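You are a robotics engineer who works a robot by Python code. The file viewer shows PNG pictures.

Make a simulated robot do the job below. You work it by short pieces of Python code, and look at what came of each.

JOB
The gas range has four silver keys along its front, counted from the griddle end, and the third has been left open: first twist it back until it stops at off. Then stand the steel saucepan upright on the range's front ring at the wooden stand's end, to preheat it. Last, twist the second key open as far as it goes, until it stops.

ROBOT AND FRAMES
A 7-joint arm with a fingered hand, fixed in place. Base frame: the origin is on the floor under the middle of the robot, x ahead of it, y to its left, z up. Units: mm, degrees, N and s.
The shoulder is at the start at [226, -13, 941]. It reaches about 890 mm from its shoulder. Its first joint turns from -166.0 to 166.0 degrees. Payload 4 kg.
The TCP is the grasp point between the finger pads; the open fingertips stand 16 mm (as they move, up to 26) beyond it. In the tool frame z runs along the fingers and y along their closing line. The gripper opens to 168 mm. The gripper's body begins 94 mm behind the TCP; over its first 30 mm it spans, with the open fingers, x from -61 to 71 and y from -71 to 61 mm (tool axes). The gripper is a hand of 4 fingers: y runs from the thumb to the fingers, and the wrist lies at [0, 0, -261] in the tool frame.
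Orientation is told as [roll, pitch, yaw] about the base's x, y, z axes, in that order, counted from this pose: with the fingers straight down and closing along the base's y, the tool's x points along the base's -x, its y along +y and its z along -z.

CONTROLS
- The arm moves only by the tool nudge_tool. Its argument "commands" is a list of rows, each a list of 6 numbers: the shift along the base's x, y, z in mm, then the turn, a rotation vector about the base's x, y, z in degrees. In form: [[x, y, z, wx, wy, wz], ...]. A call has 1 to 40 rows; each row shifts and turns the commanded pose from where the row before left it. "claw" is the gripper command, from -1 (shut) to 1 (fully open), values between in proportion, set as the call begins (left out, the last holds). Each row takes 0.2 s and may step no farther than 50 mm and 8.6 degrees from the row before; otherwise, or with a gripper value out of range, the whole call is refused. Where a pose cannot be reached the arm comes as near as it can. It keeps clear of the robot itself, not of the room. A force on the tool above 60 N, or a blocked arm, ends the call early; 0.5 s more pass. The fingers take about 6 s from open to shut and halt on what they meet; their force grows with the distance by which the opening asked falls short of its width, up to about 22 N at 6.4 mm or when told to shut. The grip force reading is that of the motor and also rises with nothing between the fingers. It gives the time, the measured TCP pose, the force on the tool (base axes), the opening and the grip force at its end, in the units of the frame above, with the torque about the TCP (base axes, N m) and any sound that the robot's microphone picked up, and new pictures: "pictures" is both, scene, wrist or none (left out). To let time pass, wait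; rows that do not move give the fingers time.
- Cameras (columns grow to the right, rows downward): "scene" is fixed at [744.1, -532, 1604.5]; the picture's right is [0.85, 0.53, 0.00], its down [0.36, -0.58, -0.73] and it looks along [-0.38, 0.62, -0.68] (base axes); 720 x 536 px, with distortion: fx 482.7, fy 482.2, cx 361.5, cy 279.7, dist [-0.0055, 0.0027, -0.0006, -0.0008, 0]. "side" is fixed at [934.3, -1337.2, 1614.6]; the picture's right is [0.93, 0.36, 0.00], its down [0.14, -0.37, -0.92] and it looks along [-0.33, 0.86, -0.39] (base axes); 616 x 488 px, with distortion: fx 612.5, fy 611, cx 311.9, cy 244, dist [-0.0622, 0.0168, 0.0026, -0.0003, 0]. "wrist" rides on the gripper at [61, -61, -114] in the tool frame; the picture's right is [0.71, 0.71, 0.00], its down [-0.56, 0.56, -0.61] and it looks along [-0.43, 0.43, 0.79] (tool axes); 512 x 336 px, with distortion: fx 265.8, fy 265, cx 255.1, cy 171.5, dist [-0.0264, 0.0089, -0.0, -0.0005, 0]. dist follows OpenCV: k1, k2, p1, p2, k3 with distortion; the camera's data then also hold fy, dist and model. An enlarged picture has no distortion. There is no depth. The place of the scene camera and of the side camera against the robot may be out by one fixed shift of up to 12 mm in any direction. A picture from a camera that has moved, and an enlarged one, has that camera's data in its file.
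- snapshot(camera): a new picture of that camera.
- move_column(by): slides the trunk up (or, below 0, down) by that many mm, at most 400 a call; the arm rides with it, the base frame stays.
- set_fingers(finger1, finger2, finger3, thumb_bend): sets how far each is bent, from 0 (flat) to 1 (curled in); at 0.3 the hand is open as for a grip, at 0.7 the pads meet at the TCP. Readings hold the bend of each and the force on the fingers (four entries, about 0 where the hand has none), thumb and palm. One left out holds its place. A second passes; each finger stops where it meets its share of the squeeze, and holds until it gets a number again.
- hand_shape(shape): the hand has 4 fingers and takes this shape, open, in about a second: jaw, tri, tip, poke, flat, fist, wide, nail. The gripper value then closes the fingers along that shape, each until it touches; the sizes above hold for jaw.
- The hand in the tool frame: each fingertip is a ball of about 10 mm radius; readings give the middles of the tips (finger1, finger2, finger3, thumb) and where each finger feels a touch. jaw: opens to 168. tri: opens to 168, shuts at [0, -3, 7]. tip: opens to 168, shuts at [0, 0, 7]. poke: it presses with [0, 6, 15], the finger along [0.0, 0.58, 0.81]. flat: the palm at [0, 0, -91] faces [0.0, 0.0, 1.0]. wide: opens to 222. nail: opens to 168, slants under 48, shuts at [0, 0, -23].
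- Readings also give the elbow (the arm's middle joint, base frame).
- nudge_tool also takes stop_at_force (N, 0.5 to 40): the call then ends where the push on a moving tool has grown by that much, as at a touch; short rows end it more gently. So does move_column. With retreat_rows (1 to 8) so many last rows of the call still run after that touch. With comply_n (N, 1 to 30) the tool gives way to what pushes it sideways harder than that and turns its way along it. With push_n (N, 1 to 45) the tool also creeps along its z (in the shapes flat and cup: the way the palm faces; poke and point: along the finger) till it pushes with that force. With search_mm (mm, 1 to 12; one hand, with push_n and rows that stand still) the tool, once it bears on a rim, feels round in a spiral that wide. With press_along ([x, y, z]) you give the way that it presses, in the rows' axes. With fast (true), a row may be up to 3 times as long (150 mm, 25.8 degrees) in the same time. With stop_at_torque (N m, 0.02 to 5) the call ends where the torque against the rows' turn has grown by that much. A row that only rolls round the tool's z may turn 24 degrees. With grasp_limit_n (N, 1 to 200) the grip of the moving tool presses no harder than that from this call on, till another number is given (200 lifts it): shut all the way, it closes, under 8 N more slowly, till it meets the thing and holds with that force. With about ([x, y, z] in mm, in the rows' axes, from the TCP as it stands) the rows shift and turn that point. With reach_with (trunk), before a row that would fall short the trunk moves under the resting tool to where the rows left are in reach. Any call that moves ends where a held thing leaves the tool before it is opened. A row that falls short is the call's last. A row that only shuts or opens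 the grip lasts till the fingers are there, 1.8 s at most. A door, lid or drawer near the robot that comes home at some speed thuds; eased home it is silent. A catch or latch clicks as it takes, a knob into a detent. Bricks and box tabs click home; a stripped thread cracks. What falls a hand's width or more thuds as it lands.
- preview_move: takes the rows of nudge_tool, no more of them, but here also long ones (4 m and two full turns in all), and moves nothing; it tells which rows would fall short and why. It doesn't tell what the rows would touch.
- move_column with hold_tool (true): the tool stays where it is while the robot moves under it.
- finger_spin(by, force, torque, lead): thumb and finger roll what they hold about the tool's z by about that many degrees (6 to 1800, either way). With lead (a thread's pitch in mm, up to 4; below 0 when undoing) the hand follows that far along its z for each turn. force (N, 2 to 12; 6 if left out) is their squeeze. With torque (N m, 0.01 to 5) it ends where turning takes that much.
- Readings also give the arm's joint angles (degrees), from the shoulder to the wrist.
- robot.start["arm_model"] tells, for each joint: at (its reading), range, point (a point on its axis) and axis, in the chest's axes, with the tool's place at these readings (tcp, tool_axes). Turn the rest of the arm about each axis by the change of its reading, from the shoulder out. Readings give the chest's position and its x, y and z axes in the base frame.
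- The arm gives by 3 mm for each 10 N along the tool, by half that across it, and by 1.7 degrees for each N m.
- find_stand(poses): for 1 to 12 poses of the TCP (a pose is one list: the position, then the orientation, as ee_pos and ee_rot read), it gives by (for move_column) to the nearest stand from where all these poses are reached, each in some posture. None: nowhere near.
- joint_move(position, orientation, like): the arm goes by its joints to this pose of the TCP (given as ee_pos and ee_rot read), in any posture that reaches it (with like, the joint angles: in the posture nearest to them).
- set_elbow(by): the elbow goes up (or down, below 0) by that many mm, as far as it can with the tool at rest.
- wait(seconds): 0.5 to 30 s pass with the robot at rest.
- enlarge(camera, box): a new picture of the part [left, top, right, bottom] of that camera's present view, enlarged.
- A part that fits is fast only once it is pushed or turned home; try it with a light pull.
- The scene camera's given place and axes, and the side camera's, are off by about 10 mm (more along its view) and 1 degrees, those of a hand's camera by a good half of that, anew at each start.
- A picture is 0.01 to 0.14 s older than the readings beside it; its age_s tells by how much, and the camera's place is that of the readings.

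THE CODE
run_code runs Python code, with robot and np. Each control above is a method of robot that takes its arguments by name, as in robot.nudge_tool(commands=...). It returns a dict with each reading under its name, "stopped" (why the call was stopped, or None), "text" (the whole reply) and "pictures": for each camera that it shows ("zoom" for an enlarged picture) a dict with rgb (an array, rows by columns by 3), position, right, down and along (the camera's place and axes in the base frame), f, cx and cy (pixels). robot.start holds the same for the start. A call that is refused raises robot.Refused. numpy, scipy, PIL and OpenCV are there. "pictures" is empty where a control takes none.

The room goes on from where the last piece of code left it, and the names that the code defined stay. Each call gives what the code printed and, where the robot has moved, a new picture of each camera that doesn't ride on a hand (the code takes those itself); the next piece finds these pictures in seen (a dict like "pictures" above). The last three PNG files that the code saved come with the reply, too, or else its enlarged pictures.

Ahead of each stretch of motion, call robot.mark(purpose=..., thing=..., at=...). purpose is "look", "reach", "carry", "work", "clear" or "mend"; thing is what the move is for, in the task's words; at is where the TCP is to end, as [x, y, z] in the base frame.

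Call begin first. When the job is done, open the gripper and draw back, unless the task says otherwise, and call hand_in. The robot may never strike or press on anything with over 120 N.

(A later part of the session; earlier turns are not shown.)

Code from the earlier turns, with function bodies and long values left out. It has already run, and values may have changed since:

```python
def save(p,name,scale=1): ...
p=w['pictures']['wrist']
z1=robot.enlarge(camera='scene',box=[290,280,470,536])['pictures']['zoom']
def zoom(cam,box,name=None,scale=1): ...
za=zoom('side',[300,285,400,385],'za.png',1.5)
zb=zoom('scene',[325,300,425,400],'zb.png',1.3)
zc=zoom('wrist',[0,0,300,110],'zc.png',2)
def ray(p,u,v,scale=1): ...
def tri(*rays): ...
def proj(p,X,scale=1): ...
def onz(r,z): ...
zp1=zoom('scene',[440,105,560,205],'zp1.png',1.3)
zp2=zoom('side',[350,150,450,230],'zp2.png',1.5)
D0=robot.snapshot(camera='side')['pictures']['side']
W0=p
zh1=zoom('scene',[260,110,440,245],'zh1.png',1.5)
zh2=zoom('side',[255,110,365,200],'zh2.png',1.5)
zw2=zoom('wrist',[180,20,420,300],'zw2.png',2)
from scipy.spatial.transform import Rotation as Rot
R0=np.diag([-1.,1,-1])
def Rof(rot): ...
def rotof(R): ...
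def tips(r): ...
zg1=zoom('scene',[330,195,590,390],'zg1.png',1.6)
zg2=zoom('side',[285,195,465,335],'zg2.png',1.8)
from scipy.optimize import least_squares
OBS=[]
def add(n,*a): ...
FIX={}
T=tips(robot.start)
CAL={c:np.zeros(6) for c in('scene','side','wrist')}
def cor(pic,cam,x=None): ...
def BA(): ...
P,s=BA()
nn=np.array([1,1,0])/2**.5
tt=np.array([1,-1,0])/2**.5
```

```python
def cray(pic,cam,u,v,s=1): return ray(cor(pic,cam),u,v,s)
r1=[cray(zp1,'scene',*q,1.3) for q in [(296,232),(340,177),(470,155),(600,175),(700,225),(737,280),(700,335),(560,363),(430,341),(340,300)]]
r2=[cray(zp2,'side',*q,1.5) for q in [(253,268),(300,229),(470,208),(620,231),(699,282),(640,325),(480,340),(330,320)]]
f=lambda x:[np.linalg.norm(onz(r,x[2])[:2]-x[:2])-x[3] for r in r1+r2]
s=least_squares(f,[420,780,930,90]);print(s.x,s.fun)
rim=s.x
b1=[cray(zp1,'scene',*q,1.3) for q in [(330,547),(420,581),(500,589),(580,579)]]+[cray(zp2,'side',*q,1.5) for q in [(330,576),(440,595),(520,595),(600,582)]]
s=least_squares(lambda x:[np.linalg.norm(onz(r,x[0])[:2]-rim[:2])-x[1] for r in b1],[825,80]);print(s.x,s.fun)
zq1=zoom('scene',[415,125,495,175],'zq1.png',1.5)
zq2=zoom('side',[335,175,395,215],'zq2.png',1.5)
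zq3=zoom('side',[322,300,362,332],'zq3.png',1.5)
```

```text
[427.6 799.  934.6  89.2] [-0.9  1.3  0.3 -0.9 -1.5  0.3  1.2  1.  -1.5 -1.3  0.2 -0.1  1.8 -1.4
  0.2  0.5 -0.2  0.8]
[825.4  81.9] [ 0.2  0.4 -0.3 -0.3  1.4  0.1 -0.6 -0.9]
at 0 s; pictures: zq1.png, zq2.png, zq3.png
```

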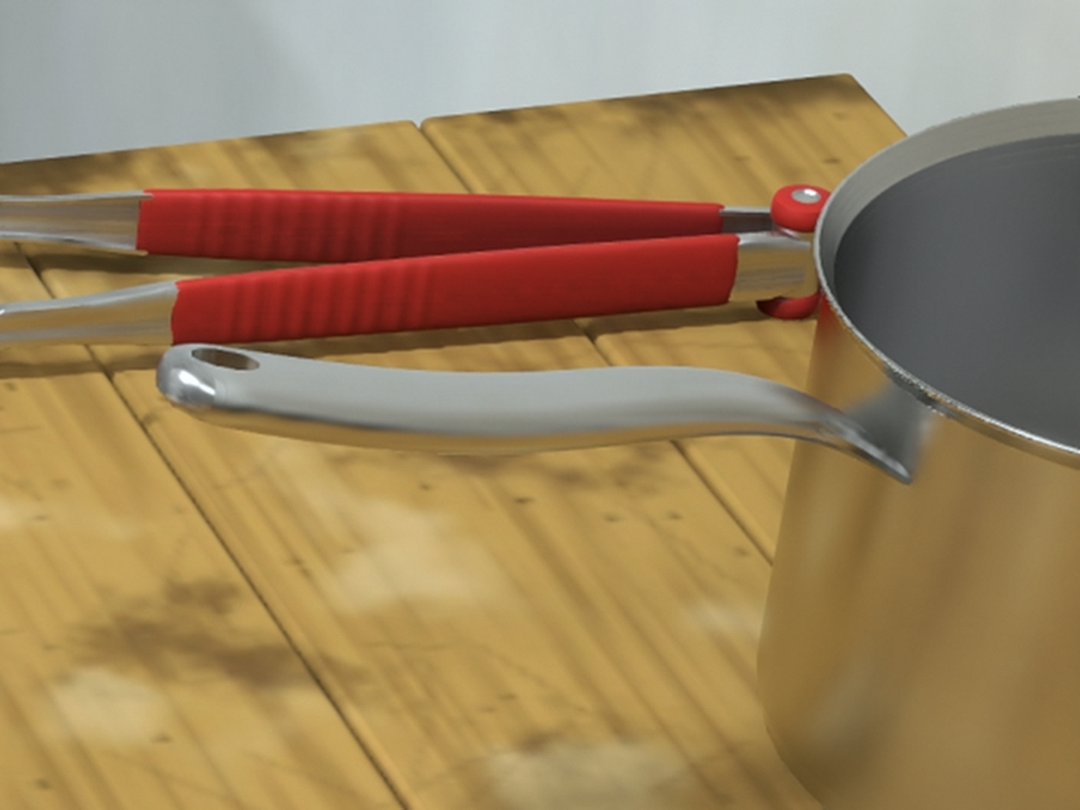

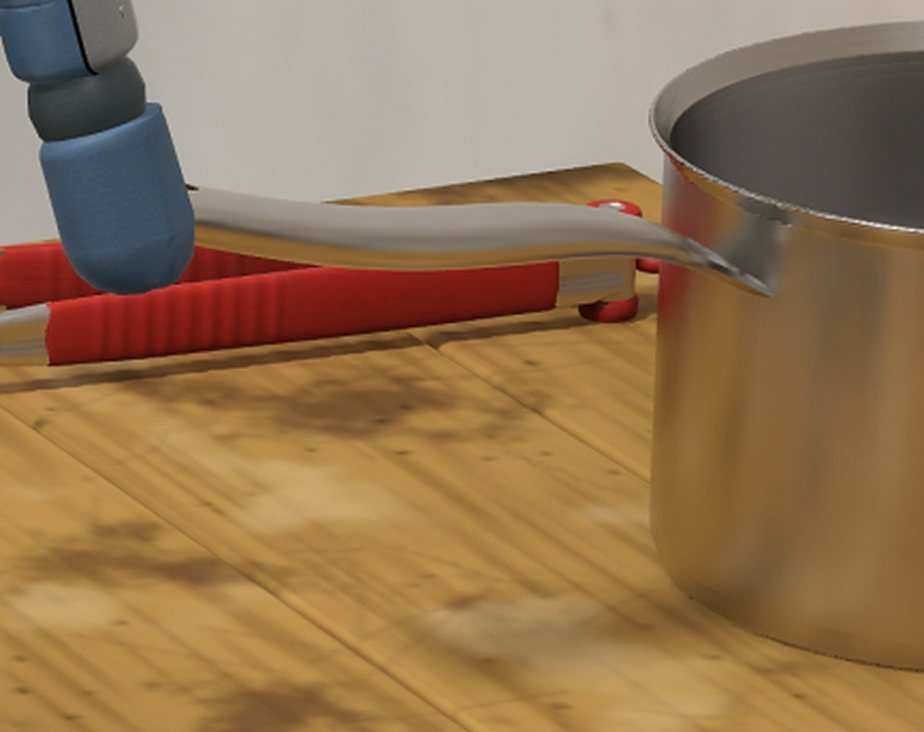

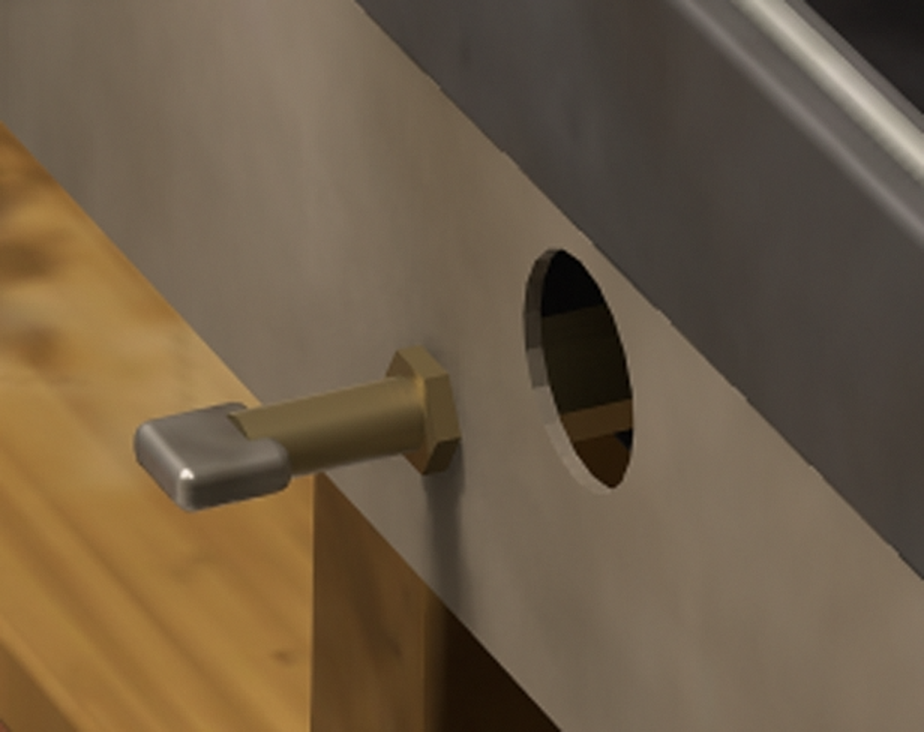

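```python
from scipy.spatial.transform import Slerp
AM=robot.start['arm_model']
def fk(q,chest=(0.3,0.7,1020.5)):
    R=np.eye(3);t=np.zeros(3);pts=[]
    for i in range(7):
        pt=np.array(AM['point'][i]);ax=np.array(AM['axis'][i]);ax=ax/np.linalg.norm(ax)
        pts.append(R@pt+t+chest)
        Ri=Rot.from_rotvec(ax*np.radians(q[i]-AM['at'][i])).as_matrix()
        t=R@(pt-Ri@pt)+t;R=R@Ri
    return R@np.array(AM['tcp'])+t+chest,R@np.array(AM['tool_axes']).T,np.array(pts)
LIM=np.array(AM['range'])
def ik(p,R,q0,chest=(0.3,0.7,1020.5),w=0.02):
    q0=np.clip(np.array(q0,float),LIM[:,0]+.01,LIM[:,1]-.01)
    def f(q):
        a,b,_=fk(q,chest);return np.r_[a-p,5*np.degrees(Rot.from_matrix(b@R.T).as_rotvec()),w*(q-q0)]
    s=least_squares(f,q0,bounds=(LIM[:,0],LIM[:,1]));return s.x,np.linalg.norm(s.fun[:6])
zz=np.array([0,0,1.])
def NT(n,t,z): return n*nn+t*tt+z*zz
def toNT(p): p=np.array(p); return np.stack([p@nn,p@tt,p@zz],-1)
def rv(ax,deg): return Rot.from_rotvec(np.array(ax,float)*np.radians(deg)).as_matrix()
def rows_of(poses):
    return [[float(x) for x in np.r_[b[0]-a[0],np.degrees(Rot.from_matrix(b[1]@a[1].T).as_rotvec())]] for a,b in zip(poses[:-1],poses[1:])]
def bez(C,s):
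    C=[np.array(c,float) for c in C]
    while len(C)>1: C=[a*(1-s)+b*s for a,b in zip(C[:-1],C[1:])]
    return C[0]
def ease(N,k=3):
    w=np.array([min(1,(i+.7)/k,(N-i-.3)/k) for i in range(N)]);return np.r_[0,np.cumsum(w)/w.sum()]
def curve(C,Ra,Rb,N,k=3,r0=0,r1=1):
    sl=Slerp([0,1],Rot.from_matrix([Ra,Rb]))
    return [(bez(C,s),sl(np.clip((s-r0)/(r1-r0),0,1)).as_matrix()) for s in ease(N,k)]
for z in (900,950,1000,1100): print('griddle edge',z,toNT(onz(cray(D0,'side',490,367),z)),toNT(onz(cray(D0,'side',60,488),z)))
st=robot.start
RK=rv(tt,90)@R0
for roll in (0,-90,90,180):
    Rb=rv(nn,roll)@RK
    ps=curve([st['ee_pos'],NT(190,400,1080),NT(150,385,850),NT(215,385,827)],R0,Rb,28)
    ps+=curve([NT(215,385,827),NT(272,385,827)],Rb,Rb,2)[1:]
    ps+=curve([NT(272,385,827)],Rb,rv(nn,95)@Rb,6)[1:]
    r=robot.preview_move(commands=rows_of(ps)); print(roll,r)
    q=st['joint angles']
    for i,(a,b) in enumerate(ps):
        q,e=ik(a,b,q)
        if i%6==0: print(i,q,round(e,1))
```

```text
griddle edge 900 [438.1 793.5 900. ] [-366.   789.6  900. ]
griddle edge 950 [386.8 849.7 950. ] [-360.2  846.1  950. ]
griddle edge 1000 [ 335.5  905.9 1000. ] [-354.5  902.6 1000. ]
griddle edge 1100 [ 233.  1018.4 1100. ] [-343.  1015.5 1100. ]
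0 {'stopped': None, 'text': "would fall short: row 7, 8, 9, 10, 11, 12, 13, 14, 15, 16, 17, 18, 19, 20, 21, 22, 23, 24, 25, 26, 27, 28, 29, 30, 31, 32, 33, 34, 35, 36 (row 7: the arm would meet the robot's body; short by 15.0 mm and 3.0 degrees; another posture of the arm reaches the last pose; with reach_with the robot looks for a place from which the rows are in reach)\nfingertips at the last pose, as now bent (base frame): [[428.0, -32.0, 897.0], [521.0, -124.0, 885.0], [512.0, -116.0, 754.0], [420.0, -24.0, 766.0]]", 'would fall short': "row 7, 8, 9, 10, 11, 12, 13, 14, 15, 16, 17, 18, 19, 20, 21, 22, 23, 24, 25, 26, 27, 28, 29, 30, 31, 32, 33, 34, 35, 36 (row 7: the arm would meet the robot's body; short by 15.0 mm and 3.0 degrees; another posture of the arm reaches the last pose; with reach_with the robot looks for a place from which the rows are in reach)", 'fingertips at the last pose, as now bent (base frame)': [[428.0, -32.0, 897.0], [521.0, -124.0, 885.0], [512.0, -116.0, 754.0], [420.0, -24.0, 766.0]], 'pictures': {}}
0 [  4.6 -24.  -30.1  97.1  -0.  113.1 -70.7] 0.0
6 [  10.   -10.7  -29.2  106.3   84.   101.4 -172. ] 4.4
12 [  27.8  -24.9  -36.3  110.5   84.   105.6 -172. ] 145.0
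18 [  49.8 -135.   -84.   147.    84.    58.4  -93. ] 151.3
24 [  46.4 -135.   -84.   147.    84.    52.8  -88.4] 265.8
30 [  38.  -135.   -84.   147.    84.    45.   -82.3] 301.7
36 [  38.1 -135.   -84.   147.    84.    45.    12.7] 301.7
-90 {'stopped': None, 'text': "would fall short: row 19, 20, 21, 22, 23, 24, 25, 26, 27, 28, 29, 30, 31, 32, 33, 34, 35, 36 (row 19: the arm would meet the robot's body; short by 16.0 mm and 5.0 degrees; another posture of the arm reaches the last pose; with reach_with the robot looks for a place from which the rows are in reach)\nfingertips at the last pose, as now bent (base frame): [[420.0, -24.0, 766.0], [428.0, -32.0, 897.0], [521.0, -124.0, 886.0], [513.0, -116.0, 755.0]]", 'would fall short': "row 19, 20, 21, 22, 23, 24, 25, 26, 27, 28, 29, 30, 31, 32, 33, 34, 35, 36 (row 19: the arm would meet the robot's body; short by 16.0 mm and 5.0 degrees; another posture of the arm reaches the last pose; with reach_with the robot looks for a place from which the rows are in reach)", 'fingertips at the last pose, as now bent (base frame)': [[420.0, -24.0, 766.0], [428.0, -32.0, 897.0], [521.0, -124.0, 886.0], [513.0, -116.0, 755.0]], 'pictures': {}}
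0 [  4.6 -24.  -30.1  97.1  -0.  113.1 -70.7] 0.0
6 [ 27.8 -33.8 -46.  119.4  -5.9  88.5 -91. ] 0.0
12 [  77.5  -66.4  -41.9  147.   -20.8   35.3 -113.4] 0.0
18 [ 136.3  -97.    23.2  132.6  -54.2   -9.1 -172. ] 0.0
24 [ 164.  -115.8   82.8   54.3  -84.     6.8 -172. ] 41.9
30 [ 164.  -125.5  101.8   25.5  -84.    -3.3 -172. ] 17.8
36 [ 153.7 -116.6   85.7   63.3  -84.    -6.5  -98.5] 10.6
90 {'stopped': None, 'text': 'would fall short: row 9, 10, 11, 12, 13, 14, 15, 16, 17, 18, 19, 20, 21, 22, 23, 24, 25, 26, 27, 28, 29, 30, 31, 32, 33, 34, 35, 36 (row 9: joint 6, 7 at its end (1 is at the shoulder); short by 10.0 mm and 3.0 degrees; another posture of the arm reaches the last pose; with reach_with the robot looks for a place from which the rows are in reach)\nfingertips at the last pose, as now bent (base frame): [[521.0, -124.0, 885.0], [512.0, -116.0, 754.0], [420.0, -24.0, 766.0], [428.0, -32.0, 897.0]]', 'would fall short': 'row 9, 10, 11, 12, 13, 14, 15, 16, 17, 18, 19, 20, 21, 22, 23, 24, 25, 26, 27, 28, 29, 30, 31, 32, 33, 34, 35, 36 (row 9: joint 6, 7 at its end (1 is at the shoulder); short by 10.0 mm and 3.0 degrees; another posture of the arm reaches the last pose; with reach_with the robot looks for a place from which the rows are in reach)', 'fingertips at the last pose, as now bent (base frame)': [[521.0, -124.0, 885.0], [512.0, -116.0, 754.0], [420.0, -24.0, 766.0], [428.0, -32.0, 897.0]], 'pictures': {}}
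0 [  4.6 -24.  -30.1  97.1  -0.  113.1 -70.7] 0.0
6 [  20.1  -19.3  -22.1  104.2   72.   109.  -148.7] 0.0
12 [ -35.4   90.    25.7   76.9   55.8  115.  -172. ] 52.6
18 [ -23.    90.    44.9   77.9   56.   115.  -172. ] 127.3
24 [  -6.7   94.3   62.6   87.    50.3  115.  -172. ] 192.4
30 [  -4.9  103.    71.9   94.    49.5  115.  -172. ] 252.7
36 [   3.    98.2   81.   101.6   84.   115.  -126.1] 220.8
180 {'stopped': None, 'text': 'would fall short: row 7, 8, 9, 10, 11, 12, 13, 14, 15, 16, 17, 18, 19, 20, 21, 22, 23, 24, 25, 26, 27, 28, 29, 30, 31, 32, 33, 34, 35, 36 (row 7: joint 6 at its end (1 is at the shoulder); short by 18.0 mm and 6.0 degrees; another posture of the arm reaches the last pose; with reach_with the robot looks for a place from which the rows are in reach)\nfingertips at the last pose, as now bent (base frame): [[513.0, -116.0, 755.0], [420.0, -24.0, 766.0], [428.0, -32.0, 897.0], [521.0, -124.0, 886.0]]', 'would fall short': 'row 7, 8, 9, 10, 11, 12, 13, 14, 15, 16, 17, 18, 19, 20, 21, 22, 23, 24, 25, 26, 27, 28, 29, 30, 31, 32, 33, 34, 35, 36 (row 7: joint 6 at its end (1 is at the shoulder); short by 18.0 mm and 6.0 degrees; another posture of the arm reaches the last pose; with reach_with the robot looks for a place from which the rows are in reach)', 'fingertips at the last pose, as now bent (base frame)': [[513.0, -116.0, 755.0], [420.0, -24.0, 766.0], [428.0, -32.0, 897.0], [521.0, -124.0, 886.0]], 'pictures': {}}
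0 [  4.6 -24.  -30.1  97.1  -0.  113.1 -70.7] 0.0
6 [  40.2  -47.7   -7.7   94.2   57.8  115.  -115.7] 0.3
12 [  -1.1   46.7   20.5   98.3   51.3  115.  -135.2] 28.4
18 [   0.7   62.4   49.1   95.6   65.6  115.  -136.3] 85.6
24 [   6.    81.    70.1   98.7   79.4  115.  -133.4] 157.2
30 [   3.    98.2   81.   101.6   84.   115.  -131.1] 220.8
36 [  3.   98.2  81.  101.6  84.  115.  -36.1] 220.8
at 0 s; pictures: scene, side
```

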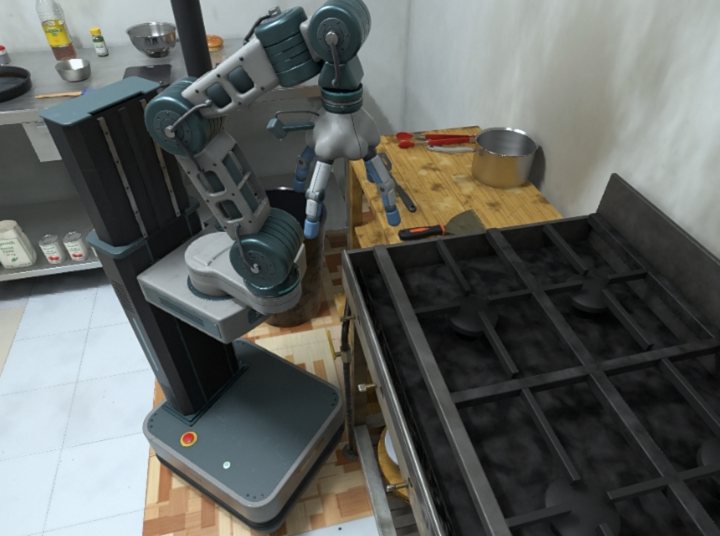

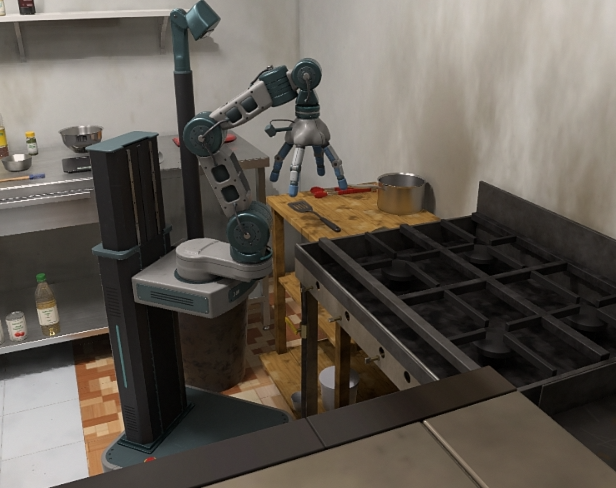

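```python
rng=np.random.default_rng(0)
def ik_fix1(p,R,q1,chest,tries=6):
    out=[]
    for k in range(tries):
        q0=rng.uniform(LIM[1:6,0],LIM[1:6,1])
        def f(x):
            a,b,_=fk(np.r_[q1,x,0],chest);return np.r_[a-p,261*(b[:,2]-R[:,2])]
        s=least_squares(f,q0,bounds=(LIM[1:6,0],LIM[1:6,1]),max_nfev=40)
        if np.linalg.norm(s.fun)<1 and not any(np.abs(s.x-o).max()<2 for o in out): out.append(s.x)
    return out
import time;t0=time.time()
for dz in (0,-150,-300):
  ch=(0.3,0.7,1020.5+dz)
  for n_ in (272,):
    for q1 in (-150,-110,-70,-30,10,50,80,100,120,140,160):
        for x in ik_fix1(NT(n_,385,827),RK,q1,ch,5):
            pts=fk(np.r_[q1,x,0],ch)[2]
            print(dz,n_,q1,x,'elbow',toNT(pts[3]),'j5',toNT(pts[4]))
print(time.time()-t0)
```

```text
0 272 10 [ 83.7  73.2 122.7 -72.7  46.3] elbow [ -58.2  350.8 1061.7] j5 [-40.6 335.4 848.4]
0 272 50 [ 24.2  77.7 136.1 -72.7  23.9] elbow [-100.3  437.8 1041.1] j5 [-57.2 361.  845.5]
-300 272 120 [-85.   21.8 110.9 -82.6  -6.8] elbow [-94.4 214.  950.7] j5 [-63.2 391.  833.6]
-300 272 140 [-104.2   32.5   91.9  -82.3   -5.2] elbow [-94.7 196.6 922.5] j5 [-63.4 388.8 832.7]
3.49906325340271
at 0 s; pictures: none, as the robot has not moved
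```

```python
AX=[np.array(a)/np.linalg.norm(a) for a in AM['axis']];PT=[np.array(a) for a in AM['point']]
KX=[np.array([[0,-a[2],a[1]],[a[2],0,-a[0]],[-a[1],a[0],0]]) for a in AX];KX2=[k@k for k in KX];I3=np.eye(3)
TA=np.array(AM['tool_axes']).T;TC=np.array(AM['tcp']);AT=np.array(AM['at'])
def fk(q,chest=(0.3,0.7,1020.5)):
    R=I3;t=np.zeros(3);pts=[];d=np.radians(np.array(q)-AT);s=np.sin(d);c=1-np.cos(d)
    for i in range(7):
        pts.append(R@PT[i]+t);Ri=I3+s[i]*KX[i]+c[i]*KX2[i];t=R@(PT[i]-Ri@PT[i])+t;R=R@Ri
    return R@TC+t+chest,R@TA,np.array(pts)+chest
t0=time.time()
for dz in (80,0,-100,-200,-300,-400):
  ch=(0.3,0.7,1020.5+dz)
  for n_ in (272,):
    for q1 in (-60,-30,0,30,60,80,100,120,140,160):
        for x in ik_fix1(NT(n_,385,827),RK,q1,ch,20):
            pts=fk(np.r_[q1,x,0],ch)[2]
            print(dz,n_,q1,x,'elbow',toNT(pts[3]),'j5',toNT(pts[4]))
print(time.time()-t0)
for rolls in [(0,90),(-90,0),(90,180),(180,270)]:
    poses=[list(NT(n_,t_,827))+list(rotof(rv(nn,a)@RK)) for a in rolls for n_ in(225,272) for t_ in (385,580)]
    print(rolls,robot.find_stand(poses=[[float(x) for x in p_] for p_ in poses])['text'])
```

```text
80 272 0 [ 94.3  92.1  97.1 -79.4  48.5] elbow [ -37.3  329.6 1055.1] j5 [-38.5 330.6 840.5]
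80 272 30 [ 57.8  91.5 115.3 -67.3  37.3] elbow [ -91.5  394.2 1057.7] j5 [-48.3 347.7 852.8]
80 272 60 [  5.2  96.  116.1 -78.9  17. ] elbow [ -88.7  443.7 1037.4] j5 [-60.4 366.8 839.2]
0 272 0 [ 94.3  74.6 115.  -79.   48.4] elbow [ -38.4  330.8 1055.6] j5 [-38.5 330.9 841. ]
0 272 30 [ 57.8  74.2 132.9 -67.2  37.2] elbow [ -92.   394.9 1057.6] j5 [-48.4 347.8 852.9]
0 272 60 [  5.2  79.1 134.9 -78.4  16.6] elbow [ -91.1  450.6 1034.9] j5 [-60.5 367.6 839.5]
-300 272 120 [-85.   21.8 110.9 -82.6  -6.8] elbow [-94.4 214.  950.7] j5 [-63.2 391.  833.6]
-300 272 140 [-104.2   32.5   91.9  -82.3   -5.2] elbow [-94.7 196.6 922.5] j5 [-63.4 388.8 832.7]
-400 272 100 [-61.7   1.4 112.1 -83.8  -2.7] elbow [-87.9 179.6 881.9] j5 [-63.6 386.4 830.2]
-400 272 120 [-85.1  13.2  96.3 -80.5  -3.3] elbow [-100.6  178.3  867.8] j5 [-63.6 386.4 831.2]
-400 272 140 [-104.3   26.3   76.1  -80.9   -2. ] elbow [-98.2 174.1 839.8] j5 [-63.6 385.6 829.6]
-400 272 160 [-121.    42.7   46.8  -84.     0.1] elbow [-85.8 175.  789.1] j5 [-63.7 385.  827. ]
20.487509965896606
(0, 90) by: None
(-90, 0) by: None
(90, 180) by: None
(180, 270) by: None
at 0 s; pictures: scene, side
```

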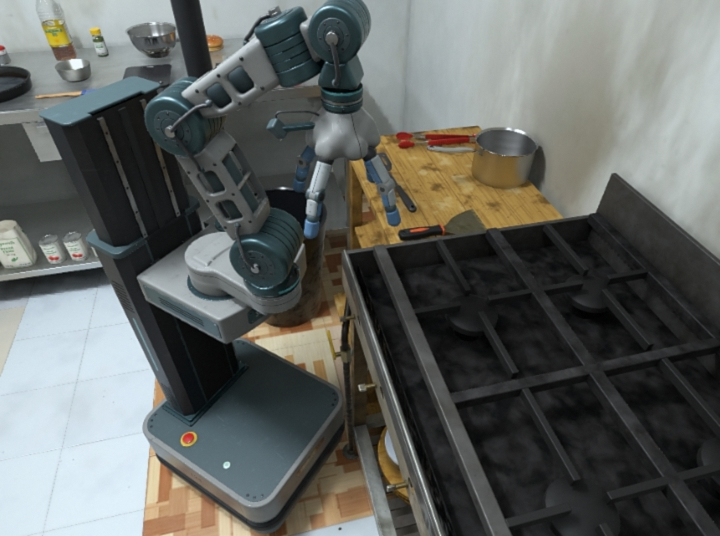

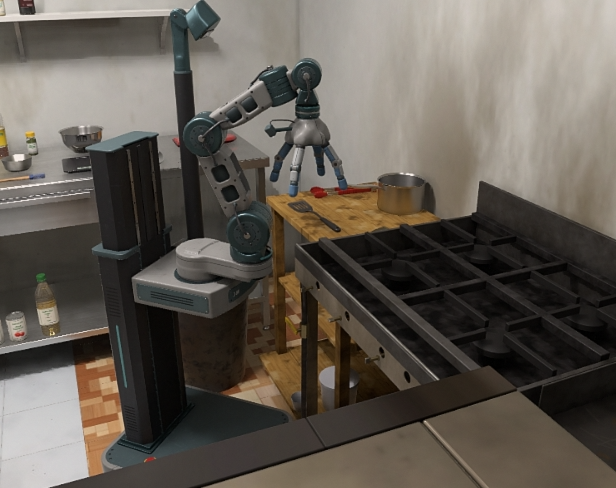

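```python
def best_tilt(p,zdir,chest,tries=15,marg=1):
    out=[]
    for k in range(tries):
        q0=rng.uniform(LIM[:6,0]+marg,LIM[:6,1]-marg)
        def f(x):
            a,b,_=fk(np.r_[x,0],chest);return np.r_[5*(a-p),57.3*(b[:,2]-zdir)]
        s=least_squares(f,q0,bounds=(LIM[:6,0]+marg,LIM[:6,1]-marg),max_nfev=80)
        out.append((round(float(np.linalg.norm(s.fun)),1),s.x))
    out.sort(key=lambda a:a[0]);res=[]
    for e,x in out:
        if not any(np.abs(x-o[1]).max()<25 for o in res): res.append((e,x))
    return res[:3]
for dz in (80,0,-100,-200,-300,-400):
    ch=(0.3,0.7,1020.5+dz)
    for n_ in (272,235):
        print(dz,n_,best_tilt(NT(n_,580,827),nn,ch,10))
for t_ in (385,580):
  for a in (0,90,180,270):
    print(t_,a,robot.find_stand(poses=[[float(x) for x in list(NT(272,t_,827))+list(rotof(rv(nn,a)@RK))]])['text'])
```

```text
80 272 [(5.0, array([ 93.2, -50.7, 116.6,  12.3, -83. ,  -1.8])), (6.7, array([ 86.1, -41.8,  99.1,  50.2, -83. ,  -0.9])), (9.4, array([ 60. ,  -5.4,  88.6,  76.7, -83. ,   7.9]))]
80 235 [(8.4, array([ 91.9, -44.1,  97.9,  51.1, -83. ,   1.8])), (10.1, array([ 70.9, -15.5,  89.1,  73.9, -83. ,   8.5])), (32.7, array([  92.9,  -81. ,   96.1,   84.4,   83. , -114. ]))]
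0 272 [(2.8, array([104.1, -63.8, 109.3,   7.6, -83. ,  -2.1])), (7.4, array([ 81.2, -35.3,  77.3,  78.3, -83. ,   0.5])), (29.8, array([  88.9,  -80.1,   79.7,   99.7,   83. , -114. ]))]
0 235 [(5.7, array([112.4, -68.8, 106.1,  12.5, -83. ,  -0.8])), (7.4, array([100.3, -54.7,  84. ,  60.4, -83. ,   0.3])), (9.4, array([ 80.2, -28.5,  74.2,  84.2, -83. ,   5.3]))]
-100 272 [(1.5, array([113.2, -74. ,  93.4,  16.1, -83. ,  -1.9])), (3.4, array([104.8, -64.7,  74.2,  57.6, -83. ,  -3.3])), (6.5, array([ 87. , -42.9,  61.2,  85.6, -83. ,  -1.1]))]
-100 235 [(6.1, array([110.7, -67. ,  72.7,  58.8, -83. ,  -1. ])), (8.4, array([ 93. , -45.5,  60.4,  85. , -83. ,   1.6])), (32.9, array([  92.7,  -80.8,   59.8,  117.4,   83. , -114. ]))]
-200 272 [(2.3, array([108.5, -68.8,  63.9,  54. , -83. ,  -2.6])), (31.9, array([  80.6,  -71.1,   44.6,  125. ,   83. , -114. ])), (32.2, array([-61.6, 134. ,  62.6,  47.2, -83. ,   7.2]))]
-200 235 [(5.0, array([119.4, -76.6,  68.3,  43.5, -83. ,  -0.9])), (7.7, array([ 99.1, -53.2,  48.9,  82.1, -83. ,   0.1])), (34.2, array([  87.1,  -74.9,   43.8,  126.5,   83. , -114. ]))]
-300 272 [(1.6, array([111.6, 107.7, -80.5,   6.3,  83. ,  -1.6])), (1.6, array([109.9, -70.3,  60.5,  36.4, -83. ,  -0.7])), (3.4, array([ 99.5, -58.4,  46.1,  64.9, -83. ,  -1.6]))]
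-300 235 [(4.8, array([120.2, -77.4,  69.6,  17.4, -83. ,   0.1])), (6.4, array([107.3, -63. ,  46.2,  63.6, -83. ,  -0.7])), (10.2, array([ 90.2, -42. ,  31.4,  89.1, -83. ,   0.3]))]
-400 272 [(2.7, array([102.4, -61.9,  56. ,  20.5, -83. ,   0.9])), (4.7, array([ 92.3, -49.7,  36.4,  58.8, -83. ,  -0.8])), (31.8, array([  99.2,   89.3,  -83. ,   69.7,  -83. , -114. ]))]
-400 235 [(5.9, array([110. , -66.1,  53.2,  27.1, -83. ,  -0. ])), (39.0, array([-56.2, 134. ,  45.7,  42.2, -83. ,  -0.9])), (42.5, array([  74.6,  -60.8,   22.9,  123.5,   83. , -114. ]))]
385 0 by: 0.0
385 90 by: 0.0
385 180 by: 0.0
385 270 by: 0.0
580 0 by: None
580 90 by: None
580 180 by: None
580 270 by: None
at 0 s; pictures: scene, side
```

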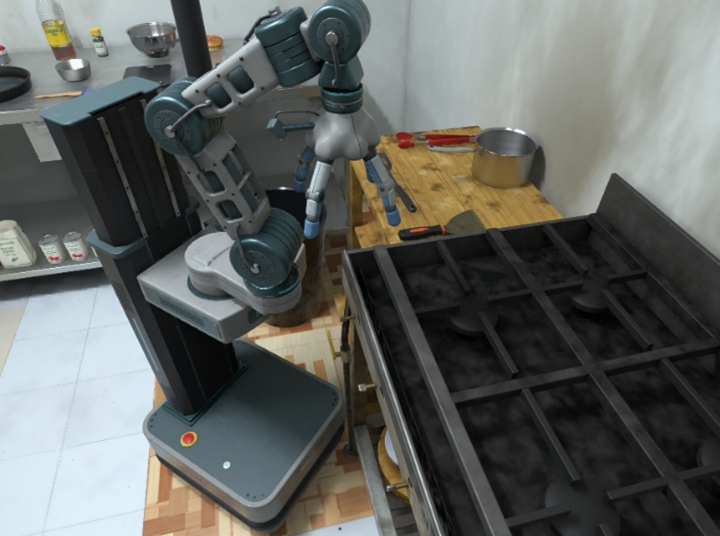

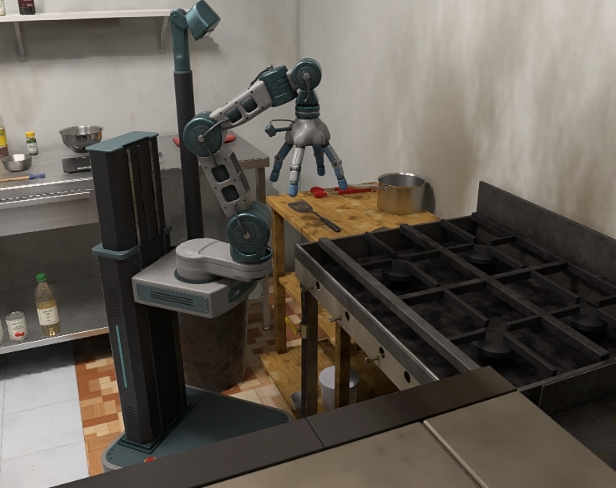

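```python
q0=np.array(st['joint angles'])
for roll in (-90,-45,0,45,90):
  for npre in (235,):
    Rb=rv(nn,roll)@RK
    qk,e=ik(NT(npre,385,827),Rb,[30,58,74,133,-67,37,-60+roll]);print('roll',roll,qk,e)
    ps=[fk(q0+(qk-q0)*s)[:2] for s in ease(26)]
    if roll==0:
        for s in ease(26)[::2]:
            a,b,c=fk(q0+(qk-q0)*s);print(toNT(a),np.round(toNT(b[:,2]),2).tolist(),toNT(c[5]))
    ps[0]=(np.array(st['ee_pos']),R0)
    ps+=curve([NT(npre,385,827),NT(272,385,827)],Rb,Rb,2)[1:]
    ps+=curve([NT(272,385,827)],Rb,rv(nn,100)@Rb,6)[1:]
    print(robot.preview_move(commands=rows_of(ps))['text'])
```

```text
roll -90 [ -64.5  135.    72.    63.6  -84.    28.7 -172. ] 177.80502106359415
would fall short: row 27, 28, 29, 30, 31, 32 (row 27: joint 2, 5, 7 at its end (1 is at the shoulder); short by 88.0 mm and 29.0 degrees; another posture of the arm reaches the last pose; with reach_with the robot looks for a place from which the rows are in reach)
fingertips at the last pose, as now bent (base frame): [[416.0, -20.0, 772.0], [432.0, -36.0, 902.0], [524.0, -128.0, 879.0], [508.0, -111.0, 750.0]]
roll -45 [ -11.2  107.9   69.8  105.   -84.    51.9 -172. ] 61.56143844351624
would fall short: row 27, 28, 29, 30, 31, 32, 33, 34 (row 27: joint 5, 7 at its end (1 is at the shoulder); short by 7.0 mm and 8.0 degrees; another posture of the arm reaches the last pose; with reach_with the robot looks for a place from which the rows are in reach)
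fingertips at the last pose, as now bent (base frame): [[406.0, -9.0, 842.0], [482.0, -85.0, 917.0], [535.0, -139.0, 809.0], [459.0, -62.0, 734.0]]
roll 0 [   4.    95.5   75.   112.   -80.3   53.9 -146.9] 0.01580221461808475
[ 286.5  232.5 1148.4] [-0.0, -0.0, -1.0] [ 286.6  232.5 1409.2]
[ 294.9  250.4 1136.2] [-0.04, -0.0, -1.0] [ 305.3  251.2 1396.8]
[ 305.7  293.1 1102.1] [-0.12, -0.04, -0.99] [ 337.   303.8 1360.8]
[ 303.6  334.4 1059.6] [-0.17, -0.12, -0.98] [ 348.8  365.9 1314.6]
[ 290.3  366.8 1012.6] [-0.18, -0.23, -0.96] [ 337.9  427.  1261.8]
[270.2 386.8 963.9] [-0.14, -0.36, -0.92] [ 306.8  479.9 1204.8]
[249.  393.5 916.9] [-0.04, -0.48, -0.88] [ 259.8  518.6 1145.5]
[231.9 388.8 875.2] [0.11, -0.58, -0.81] [ 203.   539.6 1086. ]
[222.8 377.4 841.9] [0.31, -0.63, -0.71] [ 143.   541.5 1028.2]
[222.8 365.4 819.4] [0.52, -0.61, -0.59] [ 86.1 525.3 973.6]
[229.2 359.1 809. ] [0.74, -0.52, -0.44] [ 37.4 493.8 923.3]
[236.6 362.8 810.2] [0.9, -0.34, -0.26] [  0.9 451.3 878.4]
[237.7 376.7 820.6] [0.99, -0.11, -0.08] [-20.7 405.1 841.1]
[235. 385. 827.] [1.0, -0.0, 0.0] [-25.8 385.  827. ]
every row is in reach
fingertips at the last pose, as now bent (base frame): [[433.0, -36.0, 902.0], [524.0, -128.0, 879.0], [508.0, -112.0, 749.0], [416.0, -20.0, 772.0]]
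roll 45 [   4.    95.5   75.   112.   -80.3   53.9 -101.9] 0.01580139373228714
every row is in reach
fingertips at the last pose, as now bent (base frame): [[482.0, -85.0, 917.0], [535.0, -139.0, 809.0], [459.0, -63.0, 734.0], [406.0, -9.0, 842.0]]
roll 90 [  4.   95.5  75.  112.  -80.3  53.9 -56.9] 0.01580038752175745
every row is in reach
fingertips at the last pose, as now bent (base frame): [[524.0, -128.0, 879.0], [508.0, -112.0, 749.0], [416.0, -20.0, 772.0], [433.0, -36.0, 902.0]]
at 0 s; pictures: scene, side
```

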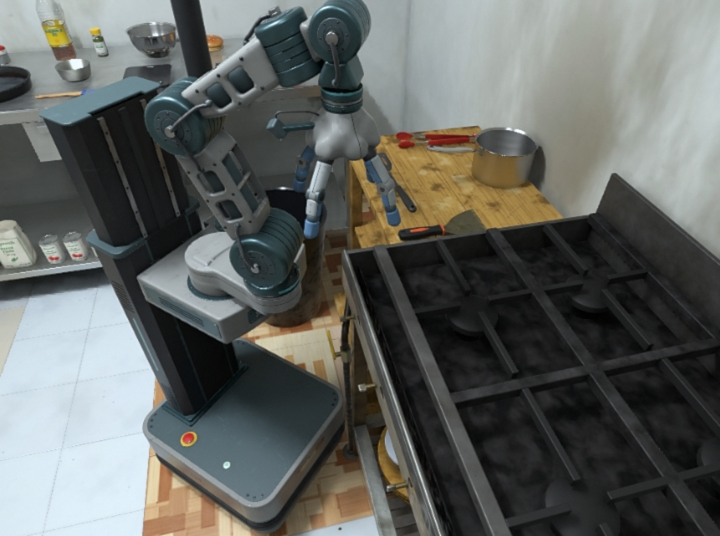

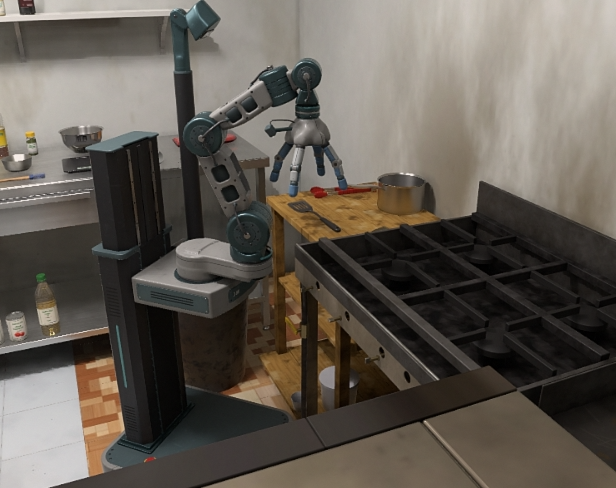

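```python
def handpts(op):
    r=op/2+10; pts=[]
    for d in ([1,0],[0,1],[-1,0],[0,-1]):
        d=np.array(d); km=45+(r-10)*35/84
        for rr,z_,rad in ((r,12,12),((r+km)/2,-18,13),(km,-48,16),(45,-100,22)): pts.append([*(d*rr),z_,rad])
    pts+=[[70,-70,-130,30],[0,0,-130,60],[0,0,-200,45],[0,0,-261,60]]
    return np.array(pts)
def clear_range(p,R,op):
    h=handpts(op);w=toNT(p+h[:,:3]@R.T)
    lo=np.array([306,77,800]);hi=np.array([950,900,921])
    d=np.linalg.norm(np.maximum(0,np.maximum(lo-w,w-hi)),axis=1)-h[:,3]
    dk=min((np.linalg.norm(w-[280,t_,827],axis=1)-h[:,3]-10).min() for t_ in(205,385,580))
    return round(d.min()),round(dk)
Rb=rv(nn,90)@RK
qk,e=ik(NT(235,385,827),Rb,[30,58,74,133,-67,37,30])
N=26;ss=ease(N);ps=[]
for s in ss:
    a,b,_=fk(q0+(qk-q0)*s)
    ps.append((bez([st['ee_pos'],NT(280,380,1040),NT(170,390,930),NT(200,385,827),NT(235,385,827)],s),b))
ps[0]=(np.array(st['ee_pos']),R0);ps[-1]=(NT(235,385,827),Rb)
for i,(a,b) in enumerate(ps): print(i,toNT(a),clear_range(a,b,max(42,168-28*0.2*i)),clear_range(a,b,168))
rows=rows_of(ps);print(np.linalg.norm(np.array(rows)[:,:3],axis=1).max(),np.linalg.norm(np.array(rows)[:,3:],axis=1).max())
ps2=ps+curve([NT(235,385,827),NT(272,385,827)],Rb,Rb,2)[1:]+curve([NT(272,385,827)],Rb,rv(nn,100)@Rb,6)[1:]
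print(robot.preview_move(commands=rows_of(ps2))['text'])
```

```text
0 [ 284.7  233.2 1150. ] (205, 297) (205, 297)
1 [ 284.4  239.  1145.6] (200, 293) (200, 293)
2 [ 283.3  252.3 1135. ] (187, 279) (187, 280)
3 [ 280.4  271.7 1118. ] (168, 260) (167, 261)
4 [ 275.5  290.8 1099.3] (146, 235) (144, 235)
5 [ 269.6  307.4 1080.6] (124, 211) (122, 210)
6 [ 262.8  321.8 1062. ] (102, 187) (99, 186)
7 [ 255.5  334.2 1043.5] (82, 165) (76, 163)
8 [ 248.   344.8 1025.3] (64, 145) (55, 142)
9 [ 240.6  353.7 1007.3] (52, 126) (38, 122)
10 [233.5 361.2 989.5] (45, 109) (30, 104)
11 [227.  367.3 972.2] (38, 94) (33, 89)
12 [221.2 372.2 955.4] (31, 81) (24, 76)
13 [216.2 376.1 939.1] (27, 70) (14, 67)
14 [212.3 379.2 923.4] (29, 61) (4, 61)
15 [209.4 381.5 908.5] (33, 54) (-3, 58)
16 [207.6 383.1 894.4] (37, 49) (-4, 57)
17 [207.  384.2 881.3] (41, 45) (-1, 59)
18 [207.5 384.9 869.2] (44, 42) (2, 62)
19 [209.1 385.3 858.4] (46, 36) (6, 60)
20 [211.8 385.4 849. ] (48, 32) (11, 60)
21 [215.5 385.4 841. ] (49, 28) (17, 62)
22 [220.  385.3 834.7] (49, 25) (24, 65)
23 [225.2 385.1 830.1] (49, 23) (31, 69)
24 [230.3 385.  827.7] (48, 23) (39, 74)
25 [233.6 385.  827.1] (47, 23) (45, 76)
26 [235. 385. 827.] (47, 23) (47, 78)
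27.159101872318246 9.23785903939723
every row is in reach
fingertips at the last pose, as now bent (base frame): [[524.0, -128.0, 879.0], [508.0, -112.0, 749.0], [417.0, -20.0, 772.0], [433.0, -36.0, 902.0]]
at 0 s; pictures: scene, side
```

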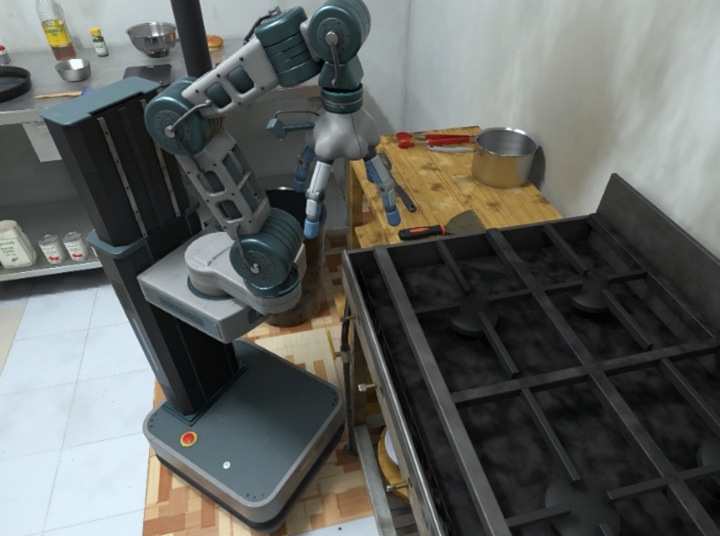

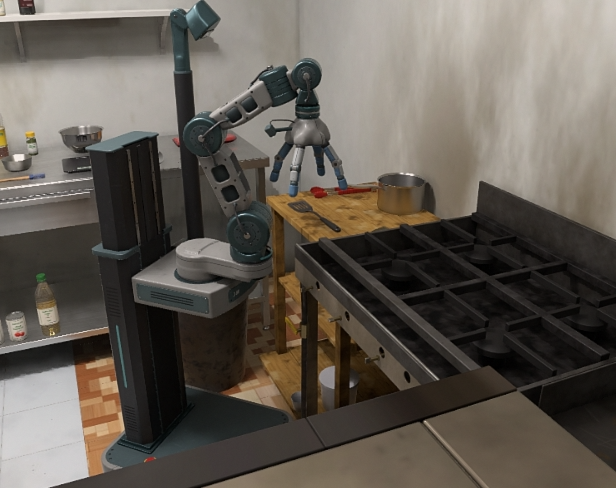

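```python
N=32;ps=[]
for s in ease(N):
    a,b,_=fk(q0+(qk-q0)*s)
    ps.append((bez([st['ee_pos'],NT(265,385,1050),NT(160,395,940),NT(200,385,827),NT(235,385,827)],s),b))
ps[0]=(np.array(st['ee_pos']),R0);ps[-1]=(NT(235,385,827),Rb)
print(min(clear_range(a,b,max(42,168-28*0.2*i))[0] for i,(a,b) in enumerate(ps)),min(clear_range(a,b,168)[0] for a,b in ps))
ps2=ps+curve([NT(235,385,827),NT(272,385,827)],Rb,Rb,2)[1:]+curve([NT(272,385,827)],Rb,rv(nn,100)@Rb,5)[1:]
pv=robot.preview_move(commands=rows_of(ps2))['text'];print(pv)
def L(a): return [round(float(x),1) for x in a]
if pv.startswith('every'):
    robot.mark(purpose='reach',thing='third key',at=L(NT(272,385,827)))
    r=robot.nudge_tool(commands=rows_of(ps),claw=-0.5,pictures='wrist');print(r['text'])
    CMD=ps[-1]
    W1=r['pictures']['wrist'];save(W1,'w1.png',2)
    e1=zoom('scene',[290,335,410,425],'e1.png',1.5);e2=zoom('side',[280,285,360,345],'e2.png',1.5)
```

```text
43 2
would fall short: row 22, 23, 24, 25, 26, 27, 28, 29, 30, 31, 32, 33, 34, 35, 36, 37, 38, 39 (row 22: joint 6, 7 at its end (1 is at the shoulder); short by 5.0 mm and 4.0 degrees; another posture of the arm reaches the last pose; with reach_with the robot looks for a place from which the rows are in reach)
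fingertips at the last pose, as now bent (base frame): [[525.0, -128.0, 879.0], [508.0, -112.0, 749.0], [417.0, -20.0, 772.0], [433.0, -36.0, 902.0]]
at 0 s; pictures: scene, side
```

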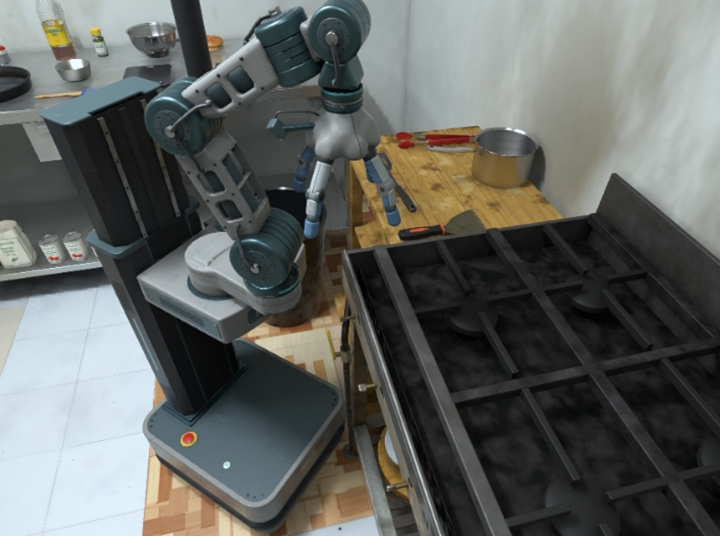

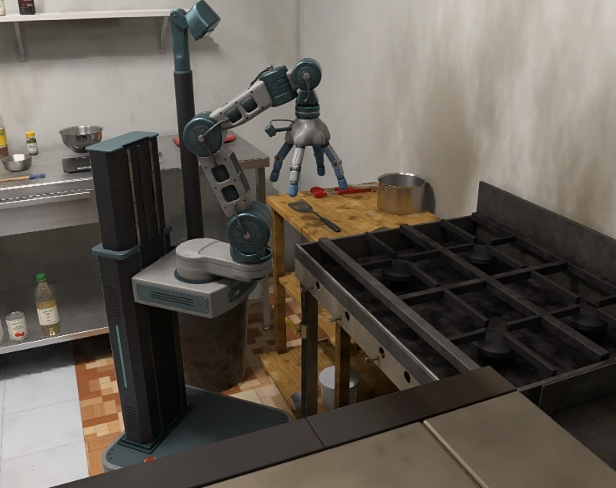

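```python
def clr(p,R,op):
    h=handpts(op);w=toNT(p+h[:,:3]@R.T)
    lo=np.array([306,77,800]);hi=np.array([950,900,921])
    return (np.linalg.norm(np.maximum(0,np.maximum(lo-w,w-hi)),axis=1)-h[:,3]).min()
def qpath(qa,qb,c,s): return qa+(qb-qa)*s+c[:7]*4*s*(1-s)+c[7:]*10*s*(1-s)*(1-2*s)
SS=np.linspace(0,1,21)
def cost(c):
    Q=np.array([qpath(q0,qk,c,s) for s in SS]);F=[fk(q) for q in Q]
    dp=np.diff([f[0] for f in F],axis=0).ravel()/20
    dr=np.concatenate([(b[1]-a[1]).ravel()*40 for a,b in zip(F[:-1],F[1:])])/8
    dq=np.diff(Q,axis=0).ravel()/6
    cl=[max(0,42-clr(f[0],f[1],max(42,168-28*5.4*s)))/3 for f,s in zip(F,SS)]
    lim=(np.maximum(0,LIM[:,0]+3-Q)+np.maximum(0,Q-LIM[:,1]+2)).ravel()
    return np.r_[dp,dr,dq,cl,lim,max(0,Q[6,5]-80)/2]
sol=least_squares(cost,np.zeros(14),max_nfev=60);c=sol.x
for s in SS[::2]:
    q=qpath(q0,qk,c,s);a,b,pts=fk(q);print(q,toNT(a),np.round(toNT(b[:,2]),2).tolist(),round(clr(a,b,max(42,168-28*5.4*s))),round(clr(a,b,168)))
def ortho(R): return Rot.from_matrix(R).as_matrix()
for N,off in [(30,0),(28,0),(32,0),(30,NT(10,0,0)),(30,NT(-10,0,0)),(30,NT(0,10,0)),(30,NT(0,-10,0))]:
    ps=[(fk(qpath(q0,qk,c,s))[0]+off*np.sin(np.pi*s),ortho(fk(qpath(q0,qk,c,s))[1])) for s in ease(N)]
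    ps[0]=(np.array(st['ee_pos']),R0);ps[-1]=(NT(235,385,827),Rb)
    ps2=ps+curve([NT(235,385,827),NT(272,385,827)],Rb,Rb,2)[1:]+curve([NT(272,385,827)],Rb,rv(nn,100)@Rb,5)[1:]
    print(N,off,np.linalg.norm(np.array(rows_of(ps))[:,3:],axis=1).max(),robot.preview_move(commands=rows_of(ps2))['text'].split('\n')[0])
```

```text
[  4.4 -24.  -30.1  97.4   0.  112.7 -70.5] [ 286.5  232.5 1148.4] [-0.0, -0.0, -1.0] 203 203
[  7.8  -9.5 -29.8 106.7 -14.3  99.4 -69.2] [ 285.   297.1 1105.3] [0.02, 0.08, -1.0] 158 157
[ 10.5   4.4 -26.4 113.2 -27.3  89.3 -68. ] [ 272.8  341.3 1062.4] [0.04, 0.05, -1.0] 117 117
[ 12.3  17.8 -20.1 117.3 -39.   81.7 -66.8] [ 255.7  369.1 1021.4] [0.08, -0.04, -1.0] 78 78
[ 13.4  30.7 -11.4 119.4 -49.3  76.1 -65.6] [237.6 384.9 985.1] [0.18, -0.15, -0.97] 50 42
[ 13.7  43.   -0.5 119.8 -58.2  71.9 -64.3] [221.3 393.  954.4] [0.32, -0.26, -0.91] 42 40
[ 13.2  54.7  12.3 119.  -65.6  68.7 -63. ] [208.2 396.3 927.8] [0.5, -0.33, -0.8] 44 38
[ 12.   65.9  26.5 117.4 -71.6  65.8 -61.7] [200.1 396.1 902.9] [0.69, -0.34, -0.64] 56 37
[ 10.1  76.4  41.9 115.5 -76.1  62.8 -60.2] [199.9 393.3 877.9] [0.85, -0.29, -0.44] 66 40
[  7.4  86.3  58.2 113.5 -79.   59.  -58.6] [210.7 389.  852.3] [0.96, -0.17, -0.22] 63 46
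[  4.   95.5  75.  112.  -80.3  53.9 -56.9] [235. 385. 827.] [1.0, -0.0, 0.0] 47 47
30 0 6.761387161990721 every row is in reach
28 0 7.27031912338152 every row is in reach
32 0 6.318997125365264 every row is in reach
30 [7.1 7.1 0. ] 6.761387161990721 every row is in reach
30 [-7.1 -7.1  0. ] 6.761387161990721 every row is in reach
30 [ 7.1 -7.1  0. ] 6.761387161990721 every row is in reach
30 [-7.1  7.1  0. ] 6.761387161990721 every row is in reach
at 0 s; pictures: scene, side
```

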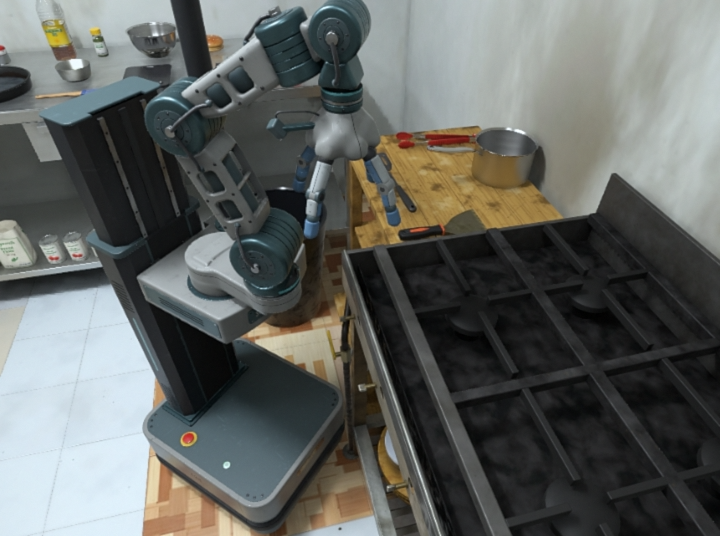

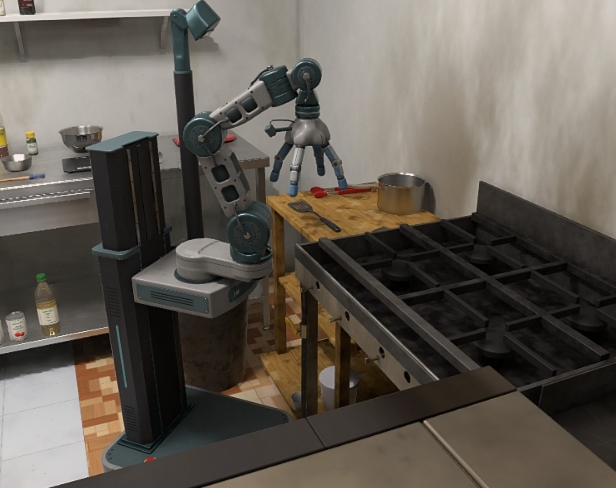

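```python
ps=[(fk(qpath(q0,qk,c,s))[0],ortho(fk(qpath(q0,qk,c,s))[1])) for s in ease(28)]
ps[0]=(np.array(st['ee_pos']),R0);ps[-1]=(NT(235,385,827),Rb)
robot.mark(purpose='reach',thing='third key',at=L(NT(272,385,827)))
r=robot.nudge_tool(commands=rows_of(ps),claw=-0.5,pictures='wrist');print(r['text'])
CMD=ps[-1];print(toNT(r['ee_pos']),np.degrees(Rot.from_matrix(Rof(r['ee_rot'])@Rb.T).as_rotvec()))
W1=r['pictures']['wrist'];save(W1,'w1.png',2)
e1=zoom('scene',[290,335,410,425],'e1.png',1.5);e2=zoom('side',[280,285,360,345],'e2.png',1.5)
for t_ in tips(r): print(toNT(t_),proj(cor(e1,'scene'),t_,1.5),proj(cor(e2,'side'),t_,1.5),proj(cor(W1,'wrist'),t_,2))
for k_ in('k3','k3b','k2','k2b'): print(k_,proj(cor(W1,'wrist'),P[k_],2))
```

```text
clock: 6.1
ee_pos: [438.7, -105.6, 825.4]
ee_rot: [90.1, 45.0, -44.8]
force: [-0.2, -0.2, 0.2]
wrist_torque: [0.03, -0.03, -0.06]
opening: 41.8
grip_force: 0.0
shape: jaw
bend: [0.6, 0.6, 0.6, 0.6]
finger forces: [0.1, 0.1, 0.1, 0.0, 0.0, 0.0]
fingertips: [[30.2, -0.1, 6.6], [-0.4, 30.2, 6.3], [-30.0, -0.1, 7.2], [-0.4, -30.3, 6.9]]
joint angles: [40.5, 49.3, 74.3, 133.0, -65.6, 38.8, -81.0]
elbow: [187.2, -368.0, 1057.0]
joints allow a turn about the tool's z of: [250.0, -120.0]
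trunk travel left (down, up): [-505.0, 85.0]
chest position: [0.3, 0.5, 1020.4]
chest axes: [[1.0, 0.0, 0.0], [0.0, 1.0, 0.0001], [0.0, -0.0001, 1.0]]
[235.5 384.9 825.4] [ 0.1 -0.   0.1]
[242.1 363.4 846.7] [451.8 372.2] [387.7 335.1] [597.1 249.5]
[241.9 406.5 846.5] [494.8 545.6] [468.4 429.3] [582.1 376.1]
[242.8 406.  804.1] [503.3 656.9] [471.7 600.3] [443.5 373.4]
[242.4 363.7 803.7] [459.5 490.6] [390.7 507.9] [429.4 250.2]
k3 [519.7 255.2]
k3b [514.9 220.8]
k2 [515.3 563.3]
k2b [512.8 521.8]
at 6 s; pictures: scene, side, w1.png, e1.png, e2.png
```

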